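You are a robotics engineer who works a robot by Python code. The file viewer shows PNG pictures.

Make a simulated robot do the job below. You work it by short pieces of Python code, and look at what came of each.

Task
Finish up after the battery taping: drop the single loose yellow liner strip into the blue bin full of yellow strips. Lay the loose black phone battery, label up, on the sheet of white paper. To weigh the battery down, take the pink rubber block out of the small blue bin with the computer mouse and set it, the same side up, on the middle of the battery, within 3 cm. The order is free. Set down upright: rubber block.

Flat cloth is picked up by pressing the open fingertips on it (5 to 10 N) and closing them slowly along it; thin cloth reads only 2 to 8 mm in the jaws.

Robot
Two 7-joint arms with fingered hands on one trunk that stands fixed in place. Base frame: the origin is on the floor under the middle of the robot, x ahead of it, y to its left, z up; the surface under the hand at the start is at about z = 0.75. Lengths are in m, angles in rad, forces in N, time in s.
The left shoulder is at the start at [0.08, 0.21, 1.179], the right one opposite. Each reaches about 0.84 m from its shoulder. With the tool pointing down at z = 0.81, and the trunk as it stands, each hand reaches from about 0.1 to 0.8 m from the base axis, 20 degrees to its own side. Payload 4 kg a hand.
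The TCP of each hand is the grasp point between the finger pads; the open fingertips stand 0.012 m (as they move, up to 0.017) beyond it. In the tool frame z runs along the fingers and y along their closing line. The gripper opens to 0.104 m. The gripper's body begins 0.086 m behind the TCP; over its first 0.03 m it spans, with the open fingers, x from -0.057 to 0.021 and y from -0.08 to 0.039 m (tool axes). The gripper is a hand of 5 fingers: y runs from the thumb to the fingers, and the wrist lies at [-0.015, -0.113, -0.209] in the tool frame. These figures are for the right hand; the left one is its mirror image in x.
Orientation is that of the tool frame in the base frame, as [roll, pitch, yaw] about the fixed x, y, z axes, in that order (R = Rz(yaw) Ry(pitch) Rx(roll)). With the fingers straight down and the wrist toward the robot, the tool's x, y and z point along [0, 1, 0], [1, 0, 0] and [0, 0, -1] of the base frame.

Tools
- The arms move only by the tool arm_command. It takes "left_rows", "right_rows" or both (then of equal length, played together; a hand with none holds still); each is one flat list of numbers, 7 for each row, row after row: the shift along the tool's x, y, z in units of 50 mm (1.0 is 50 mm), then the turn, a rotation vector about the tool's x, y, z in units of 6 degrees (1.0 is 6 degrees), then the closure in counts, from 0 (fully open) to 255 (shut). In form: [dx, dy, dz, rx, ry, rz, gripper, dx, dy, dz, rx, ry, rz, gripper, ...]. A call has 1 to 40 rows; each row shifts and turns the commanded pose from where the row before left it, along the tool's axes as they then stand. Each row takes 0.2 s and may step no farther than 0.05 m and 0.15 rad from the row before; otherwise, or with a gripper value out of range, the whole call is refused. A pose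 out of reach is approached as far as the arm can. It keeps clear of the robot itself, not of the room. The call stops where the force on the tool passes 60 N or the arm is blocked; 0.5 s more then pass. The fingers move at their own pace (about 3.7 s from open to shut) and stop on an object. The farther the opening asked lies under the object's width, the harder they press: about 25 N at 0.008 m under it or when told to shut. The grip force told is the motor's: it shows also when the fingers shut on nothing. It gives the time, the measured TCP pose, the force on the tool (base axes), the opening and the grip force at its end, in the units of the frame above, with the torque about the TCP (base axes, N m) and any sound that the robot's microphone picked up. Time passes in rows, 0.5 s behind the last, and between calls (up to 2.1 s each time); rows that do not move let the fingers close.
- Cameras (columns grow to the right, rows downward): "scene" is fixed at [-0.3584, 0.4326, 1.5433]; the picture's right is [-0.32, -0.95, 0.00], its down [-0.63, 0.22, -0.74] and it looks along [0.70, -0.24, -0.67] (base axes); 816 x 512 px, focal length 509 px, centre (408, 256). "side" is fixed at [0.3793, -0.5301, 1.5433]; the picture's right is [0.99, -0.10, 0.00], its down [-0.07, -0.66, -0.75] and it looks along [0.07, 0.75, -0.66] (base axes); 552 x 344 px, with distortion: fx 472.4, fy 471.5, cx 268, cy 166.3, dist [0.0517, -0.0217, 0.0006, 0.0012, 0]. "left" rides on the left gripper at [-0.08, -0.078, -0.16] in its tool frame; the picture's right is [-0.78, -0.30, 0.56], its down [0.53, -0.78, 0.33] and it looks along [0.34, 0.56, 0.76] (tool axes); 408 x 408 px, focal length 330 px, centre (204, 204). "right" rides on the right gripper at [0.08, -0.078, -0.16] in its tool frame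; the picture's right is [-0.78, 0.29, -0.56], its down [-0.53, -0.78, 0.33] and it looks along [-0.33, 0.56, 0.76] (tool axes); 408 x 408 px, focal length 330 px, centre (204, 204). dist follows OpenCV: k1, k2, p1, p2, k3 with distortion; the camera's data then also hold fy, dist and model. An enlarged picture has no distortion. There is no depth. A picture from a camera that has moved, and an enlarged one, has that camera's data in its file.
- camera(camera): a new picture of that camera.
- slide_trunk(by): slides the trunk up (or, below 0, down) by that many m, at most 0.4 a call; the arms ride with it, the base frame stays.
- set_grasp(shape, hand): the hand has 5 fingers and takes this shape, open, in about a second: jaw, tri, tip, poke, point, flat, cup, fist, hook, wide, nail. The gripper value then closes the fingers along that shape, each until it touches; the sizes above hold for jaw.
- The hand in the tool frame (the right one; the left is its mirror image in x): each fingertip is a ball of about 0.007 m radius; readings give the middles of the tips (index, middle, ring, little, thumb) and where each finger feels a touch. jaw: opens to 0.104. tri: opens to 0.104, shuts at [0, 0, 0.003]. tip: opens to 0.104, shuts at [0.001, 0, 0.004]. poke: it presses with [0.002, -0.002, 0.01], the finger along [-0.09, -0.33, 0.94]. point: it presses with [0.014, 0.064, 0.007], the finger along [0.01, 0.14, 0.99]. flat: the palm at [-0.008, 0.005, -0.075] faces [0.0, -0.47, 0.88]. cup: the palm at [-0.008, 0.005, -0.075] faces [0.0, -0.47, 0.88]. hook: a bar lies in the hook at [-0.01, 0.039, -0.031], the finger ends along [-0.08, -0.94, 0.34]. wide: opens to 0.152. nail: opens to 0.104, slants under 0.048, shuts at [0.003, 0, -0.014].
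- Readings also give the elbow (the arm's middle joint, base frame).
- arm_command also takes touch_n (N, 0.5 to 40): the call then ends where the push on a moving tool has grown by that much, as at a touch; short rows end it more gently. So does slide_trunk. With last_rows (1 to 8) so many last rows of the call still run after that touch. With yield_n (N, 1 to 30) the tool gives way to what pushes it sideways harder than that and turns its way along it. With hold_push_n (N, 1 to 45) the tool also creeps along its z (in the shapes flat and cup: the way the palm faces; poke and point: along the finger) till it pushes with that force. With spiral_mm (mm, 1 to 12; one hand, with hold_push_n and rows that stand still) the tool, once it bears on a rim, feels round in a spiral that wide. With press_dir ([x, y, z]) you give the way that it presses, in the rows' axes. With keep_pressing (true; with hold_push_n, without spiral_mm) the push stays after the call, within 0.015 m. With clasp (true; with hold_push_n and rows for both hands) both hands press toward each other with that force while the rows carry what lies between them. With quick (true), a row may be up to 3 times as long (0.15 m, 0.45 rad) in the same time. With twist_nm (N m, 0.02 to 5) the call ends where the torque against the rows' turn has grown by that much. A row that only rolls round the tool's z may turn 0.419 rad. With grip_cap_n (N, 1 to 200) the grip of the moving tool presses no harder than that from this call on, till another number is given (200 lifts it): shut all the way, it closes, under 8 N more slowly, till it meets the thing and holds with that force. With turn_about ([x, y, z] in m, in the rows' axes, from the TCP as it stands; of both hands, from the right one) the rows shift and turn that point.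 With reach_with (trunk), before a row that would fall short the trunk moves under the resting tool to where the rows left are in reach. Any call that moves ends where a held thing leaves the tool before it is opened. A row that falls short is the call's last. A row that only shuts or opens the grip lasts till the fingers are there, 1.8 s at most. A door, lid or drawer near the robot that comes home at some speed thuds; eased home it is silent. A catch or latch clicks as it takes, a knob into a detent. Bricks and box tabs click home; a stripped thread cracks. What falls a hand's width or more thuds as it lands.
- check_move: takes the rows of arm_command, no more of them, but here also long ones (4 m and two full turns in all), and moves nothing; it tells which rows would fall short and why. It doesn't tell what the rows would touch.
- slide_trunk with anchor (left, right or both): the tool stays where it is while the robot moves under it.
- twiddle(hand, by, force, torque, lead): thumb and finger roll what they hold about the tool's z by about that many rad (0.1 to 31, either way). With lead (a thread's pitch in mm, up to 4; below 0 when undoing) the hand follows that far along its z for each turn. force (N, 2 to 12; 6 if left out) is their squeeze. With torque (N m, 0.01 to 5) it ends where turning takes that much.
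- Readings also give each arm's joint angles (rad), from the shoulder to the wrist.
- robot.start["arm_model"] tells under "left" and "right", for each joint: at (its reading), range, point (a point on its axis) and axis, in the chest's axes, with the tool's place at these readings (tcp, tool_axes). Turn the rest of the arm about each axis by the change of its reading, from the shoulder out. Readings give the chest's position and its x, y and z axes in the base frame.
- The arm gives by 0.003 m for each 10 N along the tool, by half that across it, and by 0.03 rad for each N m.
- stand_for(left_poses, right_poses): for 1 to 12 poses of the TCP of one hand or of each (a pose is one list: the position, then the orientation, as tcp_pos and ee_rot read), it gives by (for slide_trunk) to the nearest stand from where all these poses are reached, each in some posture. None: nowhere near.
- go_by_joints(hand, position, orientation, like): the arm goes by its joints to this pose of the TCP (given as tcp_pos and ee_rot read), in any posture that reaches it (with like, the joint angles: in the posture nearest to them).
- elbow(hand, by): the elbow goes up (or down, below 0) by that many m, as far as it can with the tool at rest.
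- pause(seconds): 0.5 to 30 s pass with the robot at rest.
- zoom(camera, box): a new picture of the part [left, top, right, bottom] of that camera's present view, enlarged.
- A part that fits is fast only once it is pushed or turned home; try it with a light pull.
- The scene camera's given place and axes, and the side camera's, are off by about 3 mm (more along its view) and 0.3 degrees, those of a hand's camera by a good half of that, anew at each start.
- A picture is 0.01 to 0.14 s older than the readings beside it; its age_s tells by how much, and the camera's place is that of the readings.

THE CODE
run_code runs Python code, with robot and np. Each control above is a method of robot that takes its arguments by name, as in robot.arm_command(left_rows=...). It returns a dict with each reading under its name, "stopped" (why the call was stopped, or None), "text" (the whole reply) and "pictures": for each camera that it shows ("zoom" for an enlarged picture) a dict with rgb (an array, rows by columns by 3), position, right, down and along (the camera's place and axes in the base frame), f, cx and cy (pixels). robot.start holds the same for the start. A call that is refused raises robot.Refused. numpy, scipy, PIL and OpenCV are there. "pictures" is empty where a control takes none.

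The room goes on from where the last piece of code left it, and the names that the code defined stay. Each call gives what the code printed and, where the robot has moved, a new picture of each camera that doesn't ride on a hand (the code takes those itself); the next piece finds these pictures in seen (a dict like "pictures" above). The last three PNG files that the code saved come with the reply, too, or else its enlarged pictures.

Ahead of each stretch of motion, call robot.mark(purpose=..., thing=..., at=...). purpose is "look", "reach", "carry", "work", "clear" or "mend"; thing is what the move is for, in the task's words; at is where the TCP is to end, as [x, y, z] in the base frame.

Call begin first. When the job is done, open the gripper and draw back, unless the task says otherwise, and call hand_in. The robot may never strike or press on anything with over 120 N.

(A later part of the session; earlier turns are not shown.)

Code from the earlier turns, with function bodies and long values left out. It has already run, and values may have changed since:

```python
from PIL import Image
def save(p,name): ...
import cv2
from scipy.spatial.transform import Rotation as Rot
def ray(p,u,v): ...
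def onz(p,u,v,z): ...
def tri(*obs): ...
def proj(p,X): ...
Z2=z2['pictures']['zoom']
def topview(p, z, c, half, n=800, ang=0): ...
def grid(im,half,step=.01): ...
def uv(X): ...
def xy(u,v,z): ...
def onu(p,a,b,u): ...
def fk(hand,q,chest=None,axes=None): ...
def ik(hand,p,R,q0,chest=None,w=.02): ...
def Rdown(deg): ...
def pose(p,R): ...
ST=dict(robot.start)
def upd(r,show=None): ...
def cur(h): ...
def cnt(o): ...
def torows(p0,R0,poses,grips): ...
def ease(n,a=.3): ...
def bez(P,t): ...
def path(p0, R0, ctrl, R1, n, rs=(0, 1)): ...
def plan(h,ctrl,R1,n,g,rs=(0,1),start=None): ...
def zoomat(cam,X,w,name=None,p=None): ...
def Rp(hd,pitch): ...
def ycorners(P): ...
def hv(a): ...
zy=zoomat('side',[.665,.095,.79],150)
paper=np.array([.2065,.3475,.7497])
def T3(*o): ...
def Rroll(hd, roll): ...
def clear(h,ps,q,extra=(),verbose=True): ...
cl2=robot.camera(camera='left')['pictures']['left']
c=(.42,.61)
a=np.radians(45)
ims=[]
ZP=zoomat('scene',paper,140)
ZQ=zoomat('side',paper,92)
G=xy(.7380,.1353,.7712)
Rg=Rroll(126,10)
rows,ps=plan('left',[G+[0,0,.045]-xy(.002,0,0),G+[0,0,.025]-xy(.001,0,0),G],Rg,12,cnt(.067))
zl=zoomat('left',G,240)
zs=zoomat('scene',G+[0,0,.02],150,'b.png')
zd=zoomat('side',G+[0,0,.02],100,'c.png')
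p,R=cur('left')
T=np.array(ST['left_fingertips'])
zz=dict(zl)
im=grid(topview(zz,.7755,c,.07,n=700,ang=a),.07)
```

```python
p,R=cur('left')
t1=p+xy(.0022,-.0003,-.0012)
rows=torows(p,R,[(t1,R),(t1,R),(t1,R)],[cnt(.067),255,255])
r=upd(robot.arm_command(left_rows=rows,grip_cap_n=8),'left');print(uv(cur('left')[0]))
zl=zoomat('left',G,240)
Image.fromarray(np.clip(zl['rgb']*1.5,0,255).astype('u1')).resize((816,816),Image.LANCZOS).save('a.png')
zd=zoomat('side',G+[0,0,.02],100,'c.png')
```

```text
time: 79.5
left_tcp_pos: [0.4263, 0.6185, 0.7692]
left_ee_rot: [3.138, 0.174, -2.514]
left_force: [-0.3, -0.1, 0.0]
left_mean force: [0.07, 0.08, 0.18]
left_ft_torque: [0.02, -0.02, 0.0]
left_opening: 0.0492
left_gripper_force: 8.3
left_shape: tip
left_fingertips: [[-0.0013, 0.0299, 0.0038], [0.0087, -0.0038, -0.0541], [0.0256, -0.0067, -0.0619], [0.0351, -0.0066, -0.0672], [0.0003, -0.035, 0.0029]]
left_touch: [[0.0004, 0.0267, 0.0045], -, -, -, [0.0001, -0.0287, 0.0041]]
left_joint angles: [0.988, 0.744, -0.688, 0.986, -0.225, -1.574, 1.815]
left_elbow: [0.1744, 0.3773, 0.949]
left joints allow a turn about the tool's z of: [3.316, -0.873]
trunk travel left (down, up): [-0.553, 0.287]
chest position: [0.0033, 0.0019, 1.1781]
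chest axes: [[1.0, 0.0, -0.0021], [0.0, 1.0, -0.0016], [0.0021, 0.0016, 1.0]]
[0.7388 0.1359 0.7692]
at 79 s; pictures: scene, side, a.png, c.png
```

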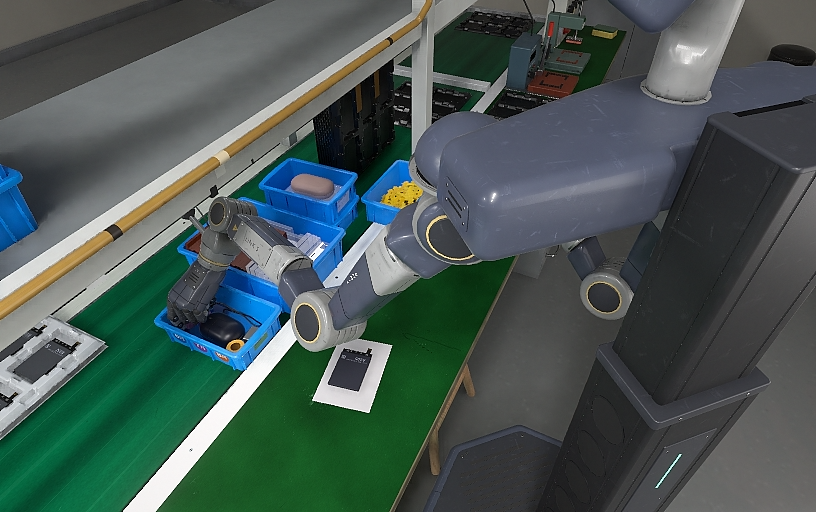

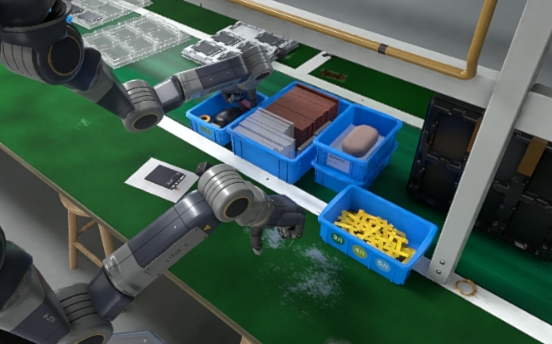

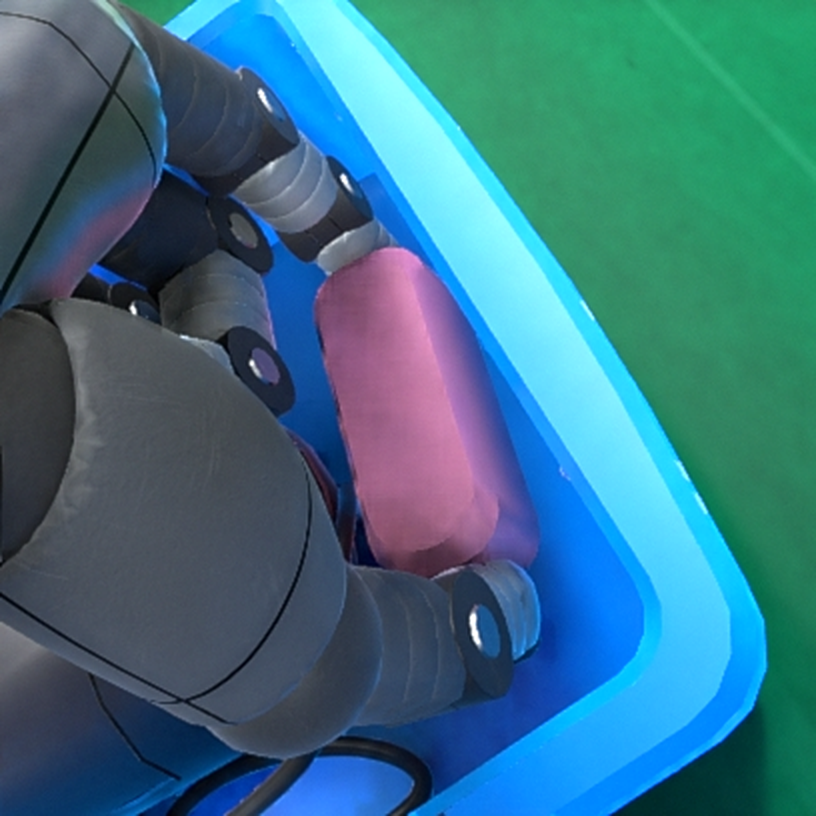

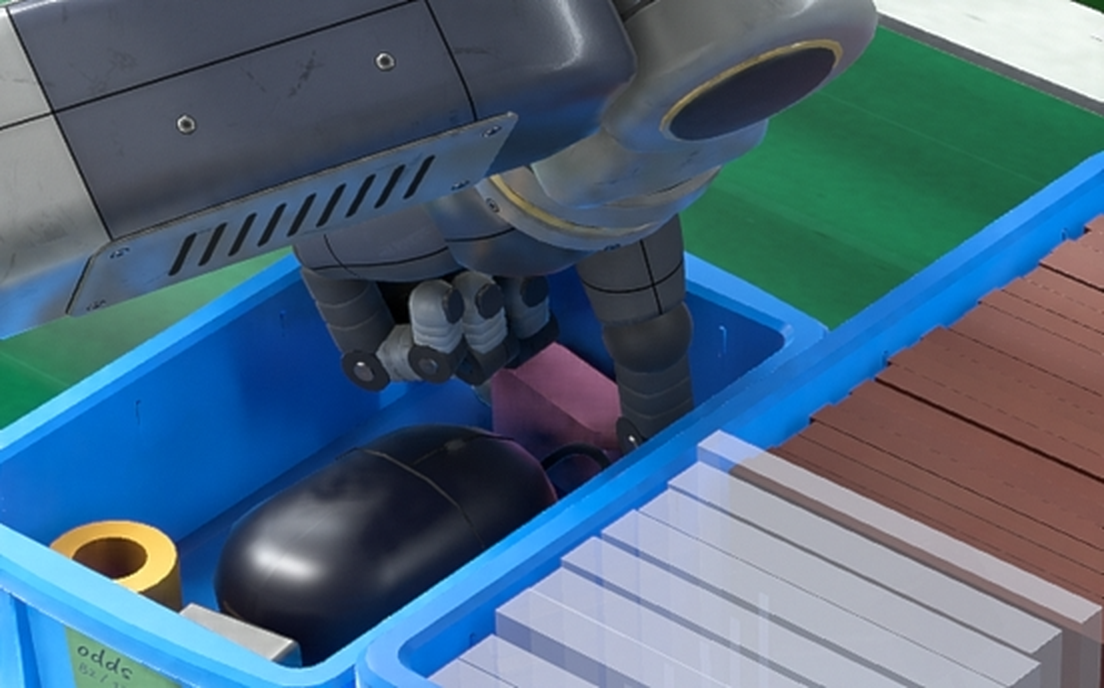

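```python
p,R=cur('left');zl_g=zl;Rgr=R.copy();pgr=p.copy()
Bc=np.array([.2113,.3517,.753])
off=R@np.array([0,-.001,.004]);B=Bc-off;B[2]=.786
def poly(p0,R0,pts,R1,n,sm):
    P=np.array([p0]+pts);L=np.r_[0,np.cumsum(np.linalg.norm(np.diff(P,axis=0),axis=1))]
    s=np.arange(0,L[-1],.001);s=np.r_[s,L[-1]];C=np.stack([np.interp(s,L,P[:,k]) for k in range(3)],1)
    m=int(4*sm);E=np.r_[2*C[0]-C[m:0:-1],C,2*C[-1]-C[-2:-m-2:-1]]
    from scipy.ndimage import gaussian_filter1d
    C=gaussian_filter1d(E,sm,axis=0)[m:-m];L=np.r_[0,np.cumsum(np.linalg.norm(np.diff(C,axis=0),axis=1))];L/=L[-1]
    rv=Rot.from_matrix(R0.T@R1).as_rotvec()
    t=np.arange(1,n+1)/n;S=.5*(10*t**3-15*t**4+6*t**5)+.5*(3*t*t-2*t**3)
    return [(np.array([np.interp(x,L,C[:,k]) for k in range(3)]),R0@Rot.from_rotvec(rv*x).as_matrix()) for x in S]
ps=poly(p,R,[xy(.7385,.1359,.848),xy(.52,.118,.848),B+[0,0,.04],B],R,26,16)
for P,_ in ps[:12]+ps[12::2]: print(uv(P))
rows=torows(p,R,ps,[255]*26)
q=clear('left',ps[9:],np.array(ST['left_joint angles']),extra=[((0,0,.01),.014,'block')]);print(q,fk('left',q)[2][3])
print(robot.check_move(left_rows=rows)['text'])
```

```text
[0.7388 0.1359 0.7703]
[0.7388 0.1359 0.7739]
[0.7387 0.1359 0.7803]
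[0.7387 0.1359 0.7897]
[0.7387 0.1359 0.8024]
[0.7384 0.1359 0.8181]
[0.7356 0.1357 0.8364]
[0.7184 0.1343 0.8471]
[0.6948 0.1323 0.848 ]
[0.6692 0.1302 0.848 ]
[0.642 0.128 0.848]
[0.6138 0.1257 0.848 ]
[0.5851 0.1233 0.848 ]
[0.5282 0.1185 0.8475]
[0.4762 0.1117 0.8401]
[0.4323 0.1054 0.8322]
[0.4022 0.101  0.8185]
[0.3978 0.1004 0.7971]
[0.3976 0.1004 0.7871]
{'big': (0.007, 'thumb', 4), 'small': (0.016, 'block', 0), 'table': (0.009, 'block', 16), 'beam': (0.021, 'wrist', 2), 'pipe': (0.066, 'wrist', 2), 'clip': (0.058, 'wrist', 1)}
[ 1.0295 -0.5206 -0.6013  2.1643 -0.9509 -1.6035  1.6596] [-0.0139  0.0746  0.9266]
every row is in reach
left fingertips at the last pose, as now bent (base frame): [[0.193, 0.377, 0.782], [0.198, 0.338, 0.838], [0.186, 0.326, 0.843], [0.176, 0.319, 0.846], [0.231, 0.324, 0.783]]
at 79 s; pictures: scene, side
```

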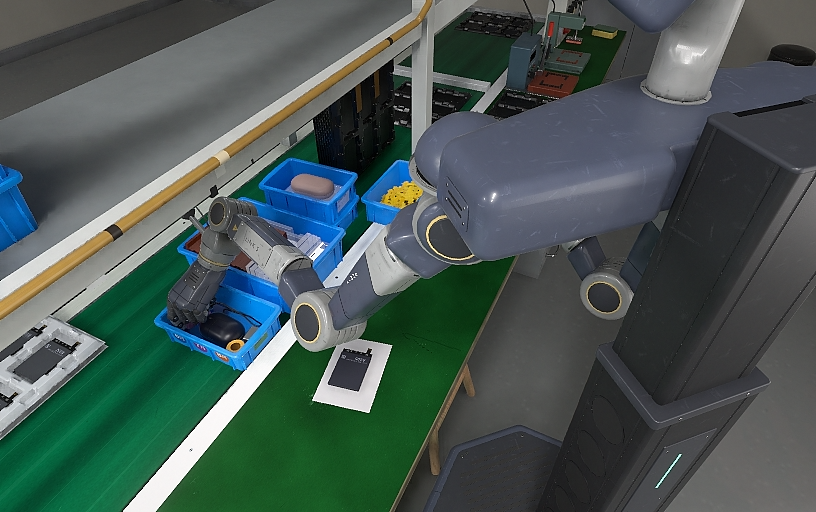

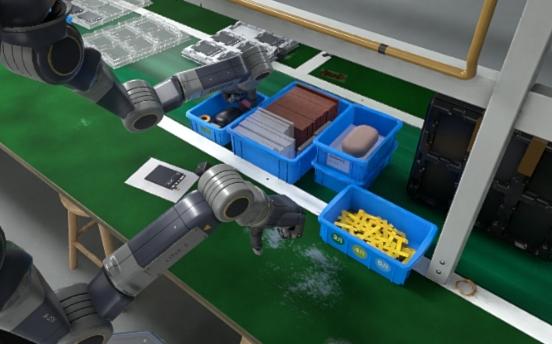

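```python
robot.mark(purpose='carry',thing='pink rubber block',at=[float(B[0]),float(B[1]),.773])
ps=poly(p,R,[xy(.7385,.1359,.845),xy(.52,.125,.845),B+[0,0,.04],B],R,26,16)
rows=torows(p,R,ps,[255]*26)
r=upd(robot.arm_command(left_rows=rows),'left');print('aim',B)
p,R=cur('left')
zl=zoomat('left',p+R@Rgr.T@(G-pgr),240)
Image.fromarray(zl['rgb']).resize((816,816),Image.LANCZOS).save('a.png')
zs=zoomat('scene',Bc+[0,0,.02],140,'b.png')
zd=zoomat('side',Bc+[0,0,.02],92,'c.png')
```

```text
time: 85.8
left_tcp_pos: [0.2099, 0.3538, 0.787]
left_ee_rot: [3.138, 0.176, -2.514]
left_force: [0.1, -0.4, -1.5]
left_ft_torque: [0.0, -0.01, 0.02]
left_opening: 0.0492
left_gripper_force: 7.5
left_shape: tip
left_fingertips: [[-0.0013, 0.0299, 0.0038], [0.0086, -0.0025, -0.0587], [0.0253, -0.0035, -0.065], [0.0376, -0.0042, -0.0699], [-0.0012, -0.0349, 0.0031]]
left_touch: [[0.0005, 0.0268, 0.0039], -, -, -, [-0.0012, -0.0291, 0.0032]]
left_joint angles: [1.22, -0.604, -0.695, 2.171, -1.019, -1.494, 1.587]
left_elbow: [0.0039, 0.0408, 0.9388]
left joints allow a turn about the tool's z of: [0.0, -0.698]
trunk travel left (down, up): [-0.553, 0.287]
chest position: [0.0013, 0.0007, 1.1771]
chest axes: [[1.0, 0.0, -0.0014], [0.0, 1.0, -0.0004], [0.0014, 0.0004, 1.0]]
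aim [0.2102 0.3521 0.786 ]
at 86 s; pictures: scene, side, a.png, b.png, c.png
```

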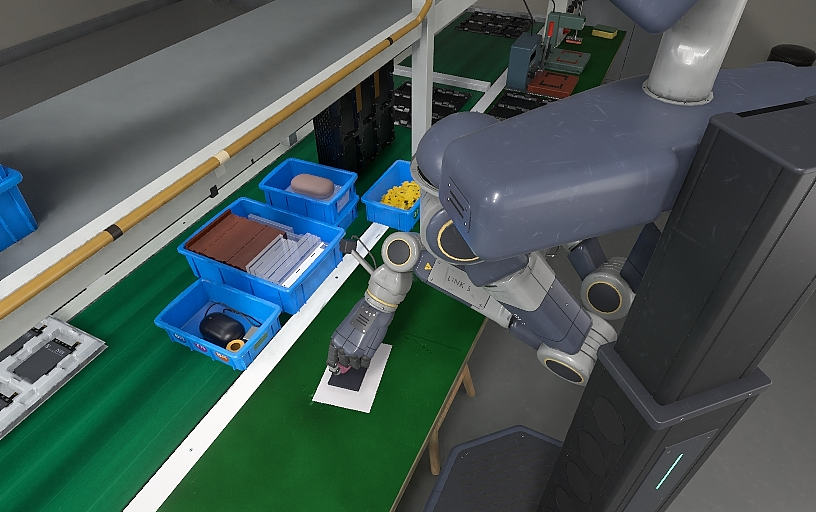

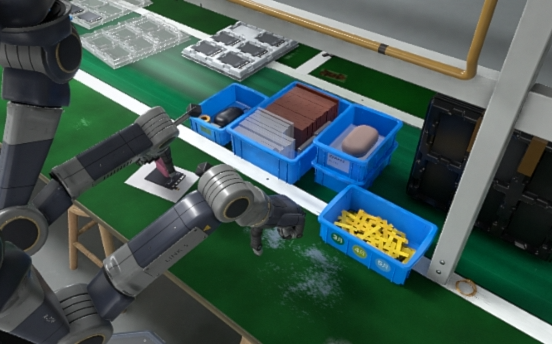

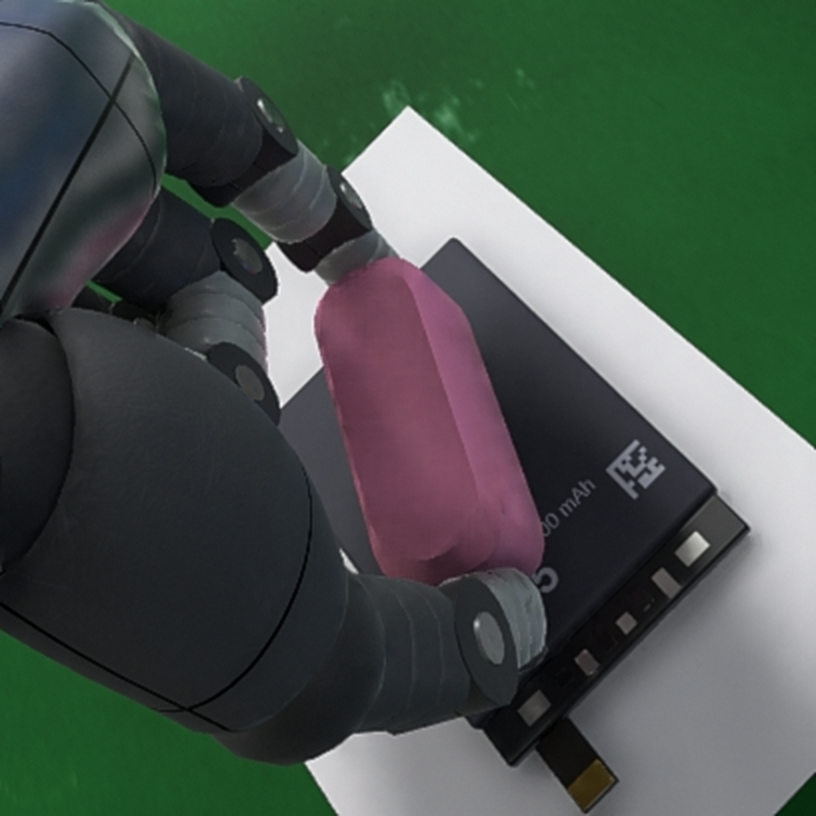

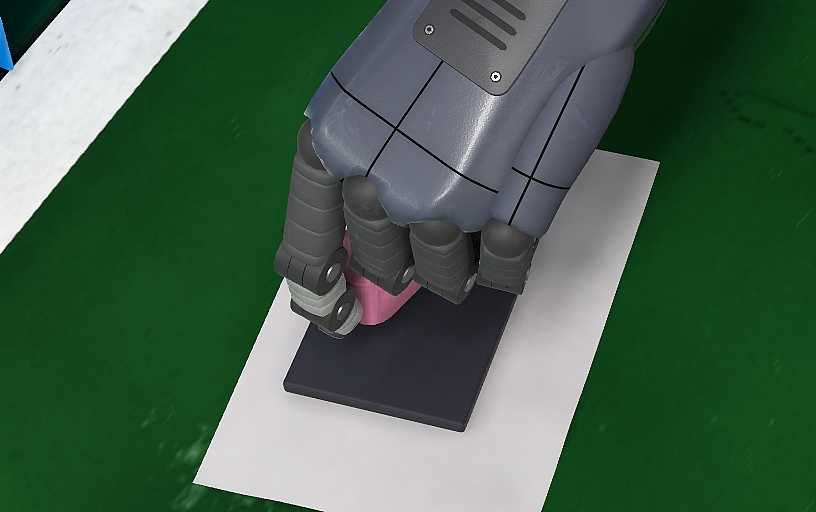

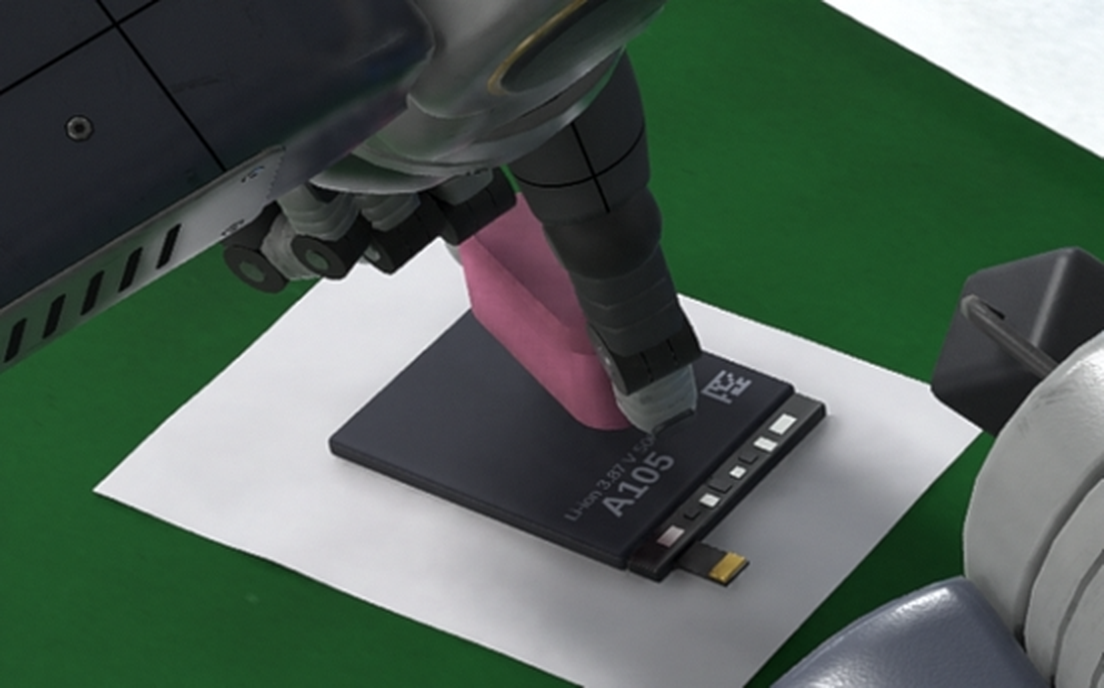

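```python
bc=(onz(zl,454/2,236/2,.7535)+onz(zl,512/2,760/2,.753))/2;print('battery middle',bc,'block',p+R@np.array([-.0004,-.001,.004]))
tgt=np.array([.2098,.3522,.7705])
zs_=[.784,.780,.777,.7755,.7743,.7733,.7723,.7713,.7703,.7693]
ps=[(np.r_[(p+(tgt-p)*min(1,(i+1)/3))[:2],z],R) for i,z in enumerate(zs_)]
r=upd(robot.arm_command(left_rows=torows(p,R,ps,[255]*len(ps)),touch_n=2.0),'left')
zl=zoomat('left',cur('left')[0],240,'a.png')
zs=zoomat('scene',Bc+[0,0,.02],140,'b.png')
zd=zoomat('side',Bc+[0,0,.02],92,'c.png')
```

```text
battery middle [0.2091 0.3515 0.7532] block [0.2114 0.3536 0.7831]
time: 88.6
left_tcp_pos: [0.2114, 0.3526, 0.7709]
left_ee_rot: [3.138, 0.176, -2.514]
left_force: [0.7, 0.8, 0.3]
left_ft_torque: [-0.01, -0.03, -0.02]
left_opening: 0.0488
left_gripper_force: 8.0
left_shape: tip
left_fingertips: [[0.0004, 0.0306, 0.004], [0.0086, -0.0025, -0.0587], [0.0253, -0.0035, -0.065], [0.0376, -0.0042, -0.0699], [-0.0004, -0.0337, 0.0029]]
left_touch: [[0.0006, 0.0261, 0.0042], -, -, -, [-0.0003, -0.0298, 0.0033]]
left_joint angles: [1.21, -0.616, -0.663, 2.128, -1.012, -1.445, 1.625]
left_elbow: [0.0023, 0.0412, 0.941]
left joints allow a turn about the tool's z of: [0.0, -0.698]
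trunk travel left (down, up): [-0.553, 0.287]
chest position: [0.0011, 0.0006, 1.1771]
chest axes: [[1.0, 0.0, -0.0012], [0.0, 1.0, -0.0003], [0.0012, 0.0003, 1.0]]
stopped in row 10 (left hand): the force on the tool changed by as much as was asked; the commanded pose now lies on the row's line, as far along as the tool got
at 89 s; pictures: scene, side, a.png, b.png, c.png
```

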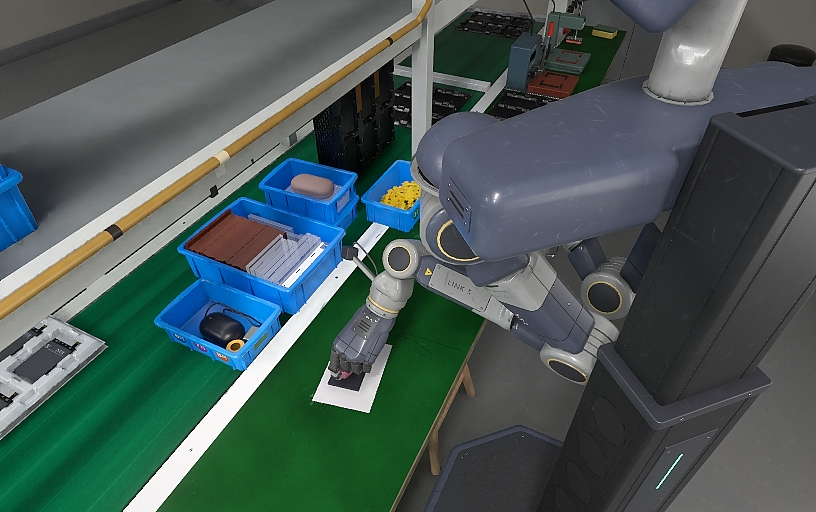

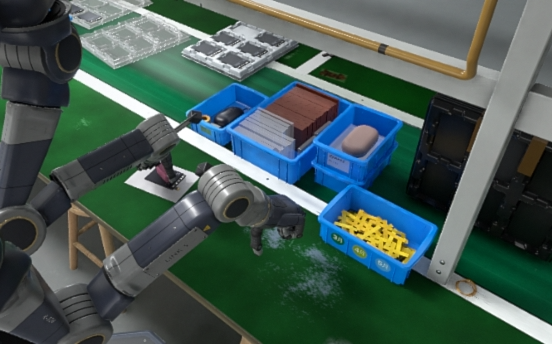

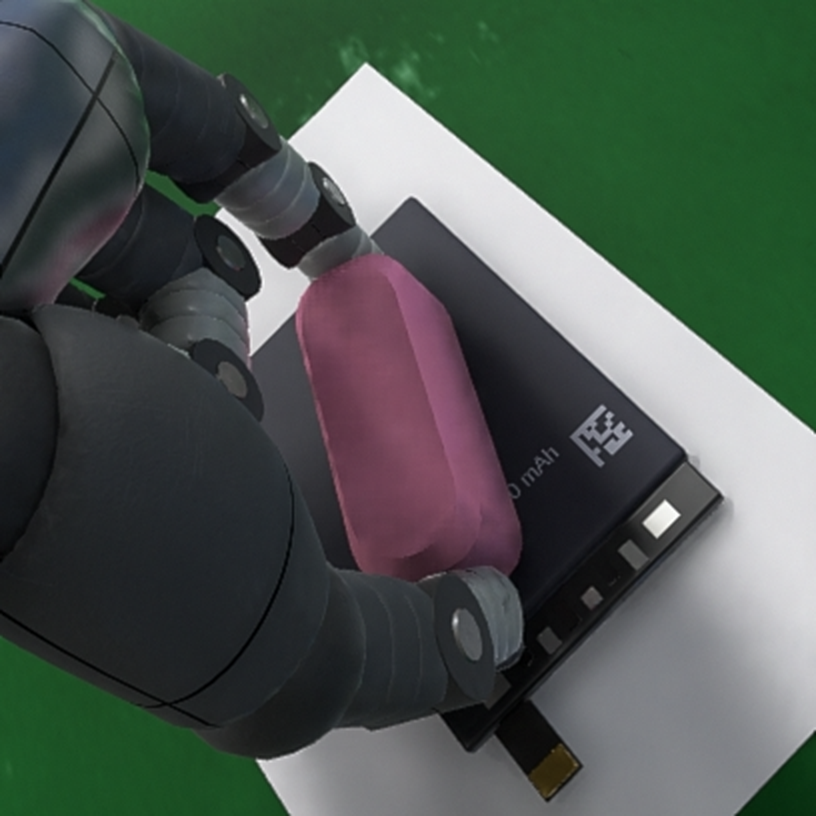

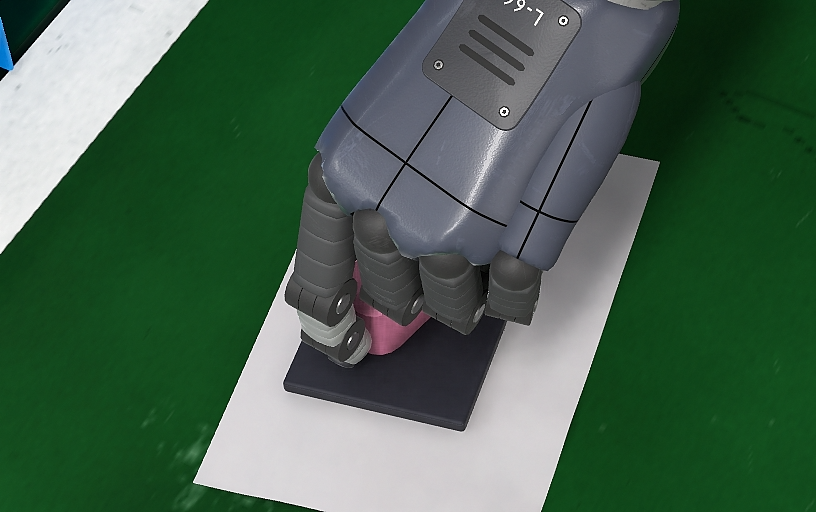

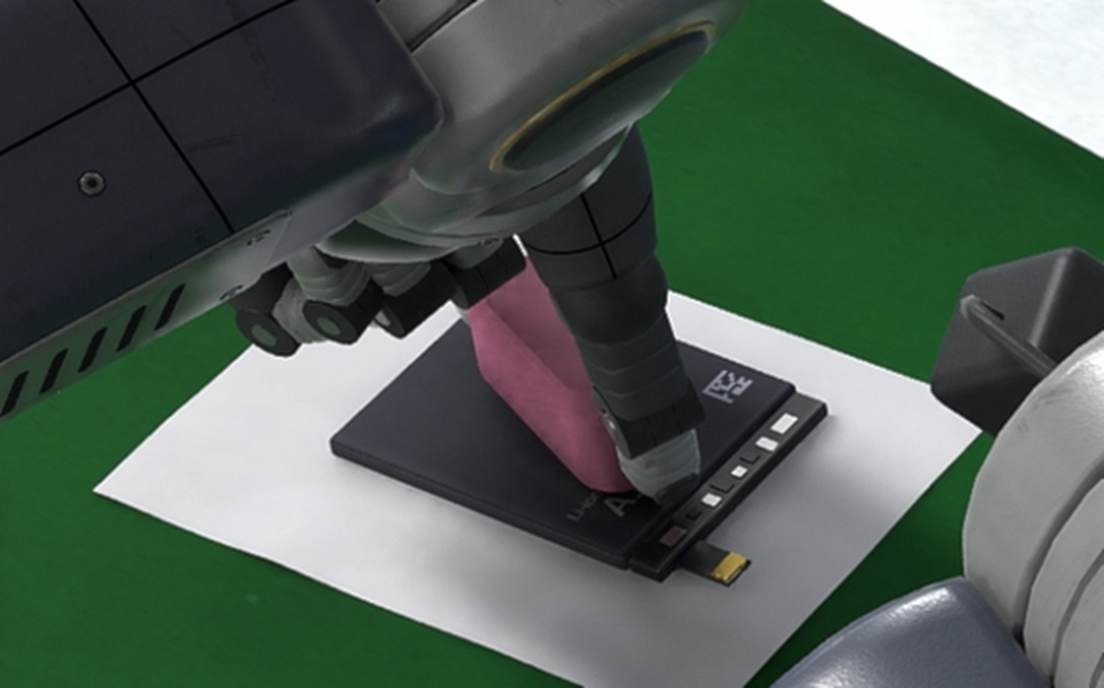

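```python
p,R=cur('left');endp=np.array([.195,.44,.875]);g=cnt(.078)
robot.mark(purpose='clear',thing='pink rubber block',at=list(map(float,endp)))
ps=poly(p,R,[p+[0,0,.06],endp],R,11,12)
rows=[0,0,0,0,0,0,g]+torows(p,R,ps,[g]*11)
t=robot.check_move(left_rows=rows)['text'];print(t)
if t.startswith('every'):
    r=upd(robot.arm_command(left_rows=rows),'left')
zs=zoomat('scene',Bc+[0,0,.01],136,'a.png')
zd=zoomat('side',Bc+[0,0,.01],92,'b.png')
```

```text
every row is in reach
left fingertips at the last pose, as now bent (base frame): [[0.176, 0.464, 0.87], [0.18, 0.425, 0.93], [0.167, 0.414, 0.933], [0.158, 0.406, 0.936], [0.214, 0.411, 0.871]]
time: 92.3
left_tcp_pos: [0.1936, 0.4377, 0.8732]
left_ee_rot: [3.138, 0.176, -2.514]
left_force: [-0.4, -0.3, -0.1]
left_ft_torque: [-0.01, 0.01, 0.0]
left_opening: 0.0797
left_gripper_force: 0.0
left_shape: tip
left_fingertips: [[0.0006, 0.0447, 0.004], [0.0088, -0.0032, -0.047], [0.0251, -0.0067, -0.0545], [0.037, -0.0098, -0.0623], [-0.0005, -0.0476, 0.002]]
left_joint angles: [1.429, -0.169, -0.724, 2.334, -0.775, -1.843, 1.171]
left_elbow: [0.0574, 0.1466, 0.8835]
left joints allow a turn about the tool's z of: [2.094, -0.175]
trunk travel left (down, up): [-0.553, 0.287]
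chest position: [0.0013, 0.001, 1.1771]
chest axes: [[1.0, 0.0, -0.0014], [0.0, 1.0, -0.0007], [0.0014, 0.0007, 1.0]]
at 92 s; pictures: scene, side, a.png, b.png
```

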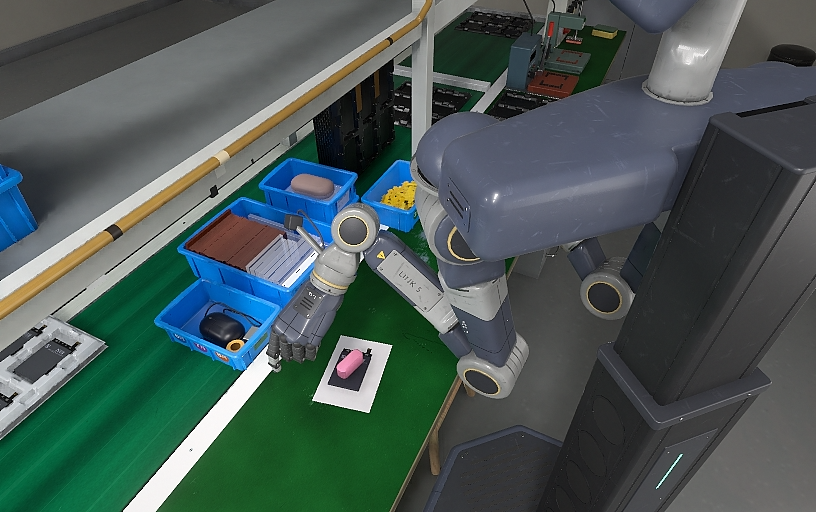

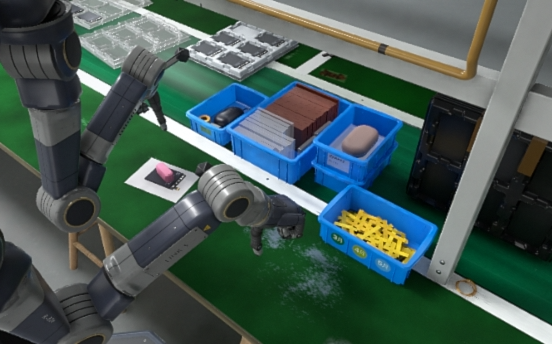

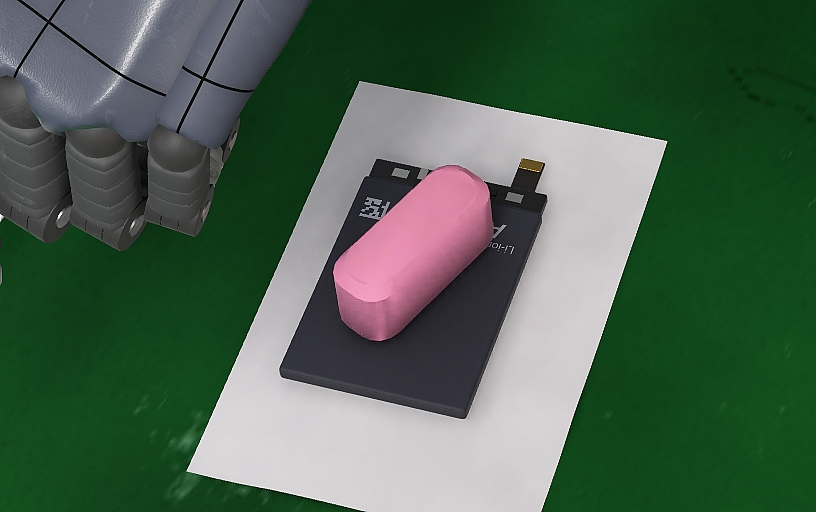

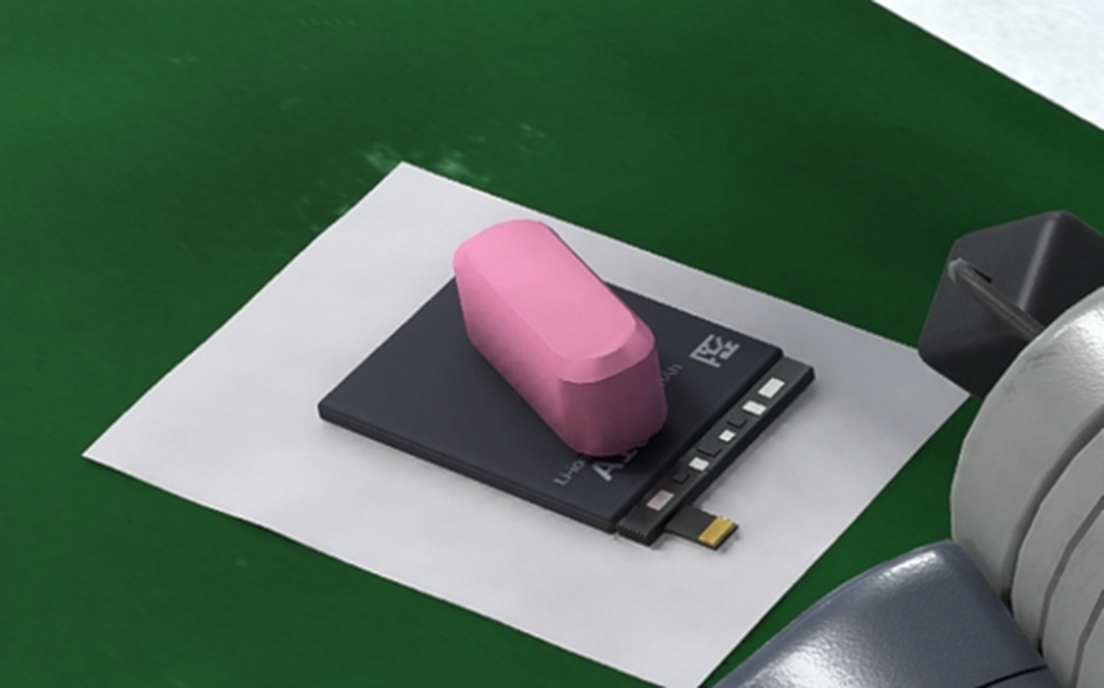

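```python
blk,e=tri((zs,408,224),(zd,551/2,289/2))
c1,_=tri((zs,467,411),(zd,318/2,405/2));c2,_=tri((zs,376,158),(zd,814/2,366/2))
print(blk,e,(c1+c2)/2,'offset',np.linalg.norm((blk-(c1+c2)/2)[:2]))
n2=robot.zoom(camera='scene',box=[140,260,300,380])['pictures']['zoom']
Image.fromarray(np.concatenate([Z2['rgb'],n2['rgb']],1)).save('a.png')
ny=zoomat('side',[.665,.095,.79],150)
Image.fromarray(np.concatenate([zy['rgb'],ny['rgb']],1)).resize((1656,516),Image.LANCZOS).save('b.png')
```

```text
[0.2132 0.3519 0.7798] [0.0007, 0.0007] [0.2122 0.3511 0.7531] offset 0.0012804633159538997
at 92 s; pictures: a.png, b.png
```

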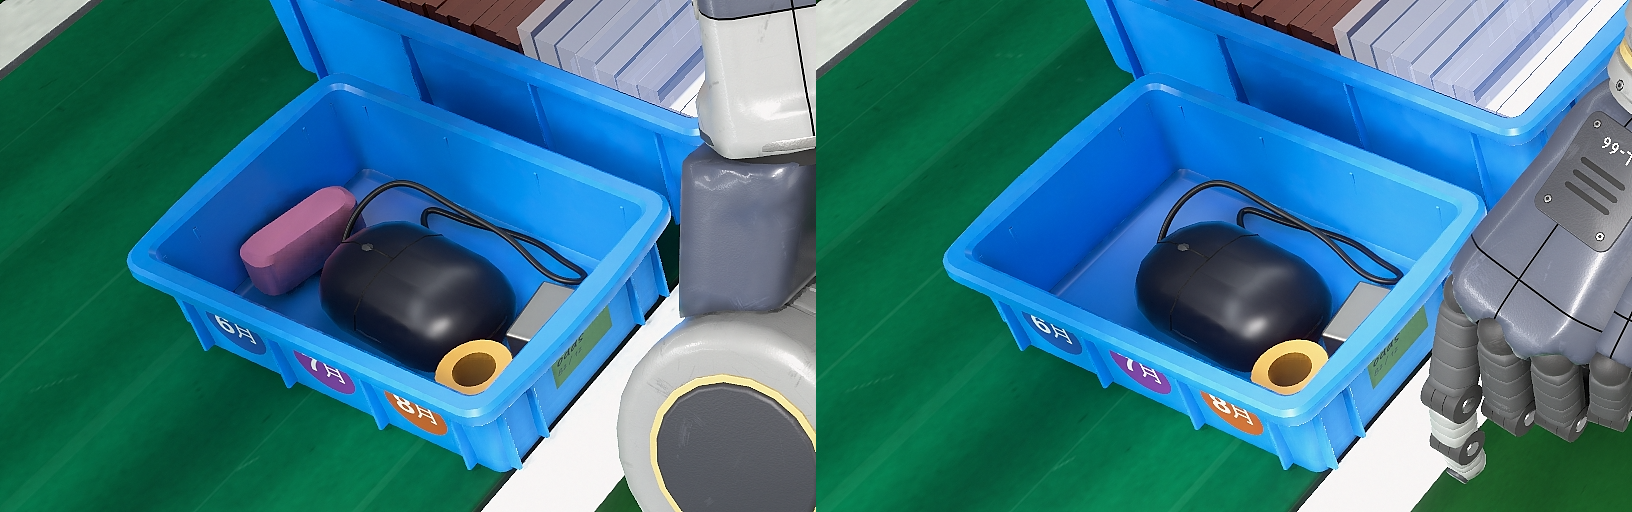

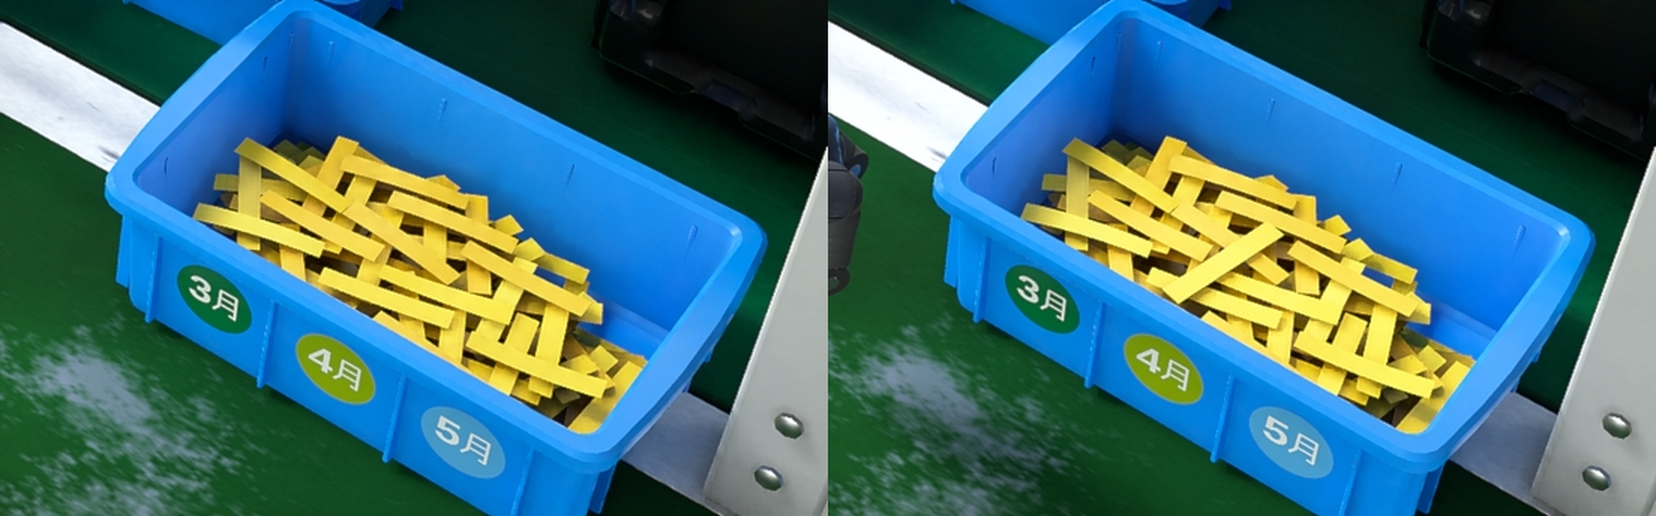

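Request:
hand_in()

```text
Handed in.
```

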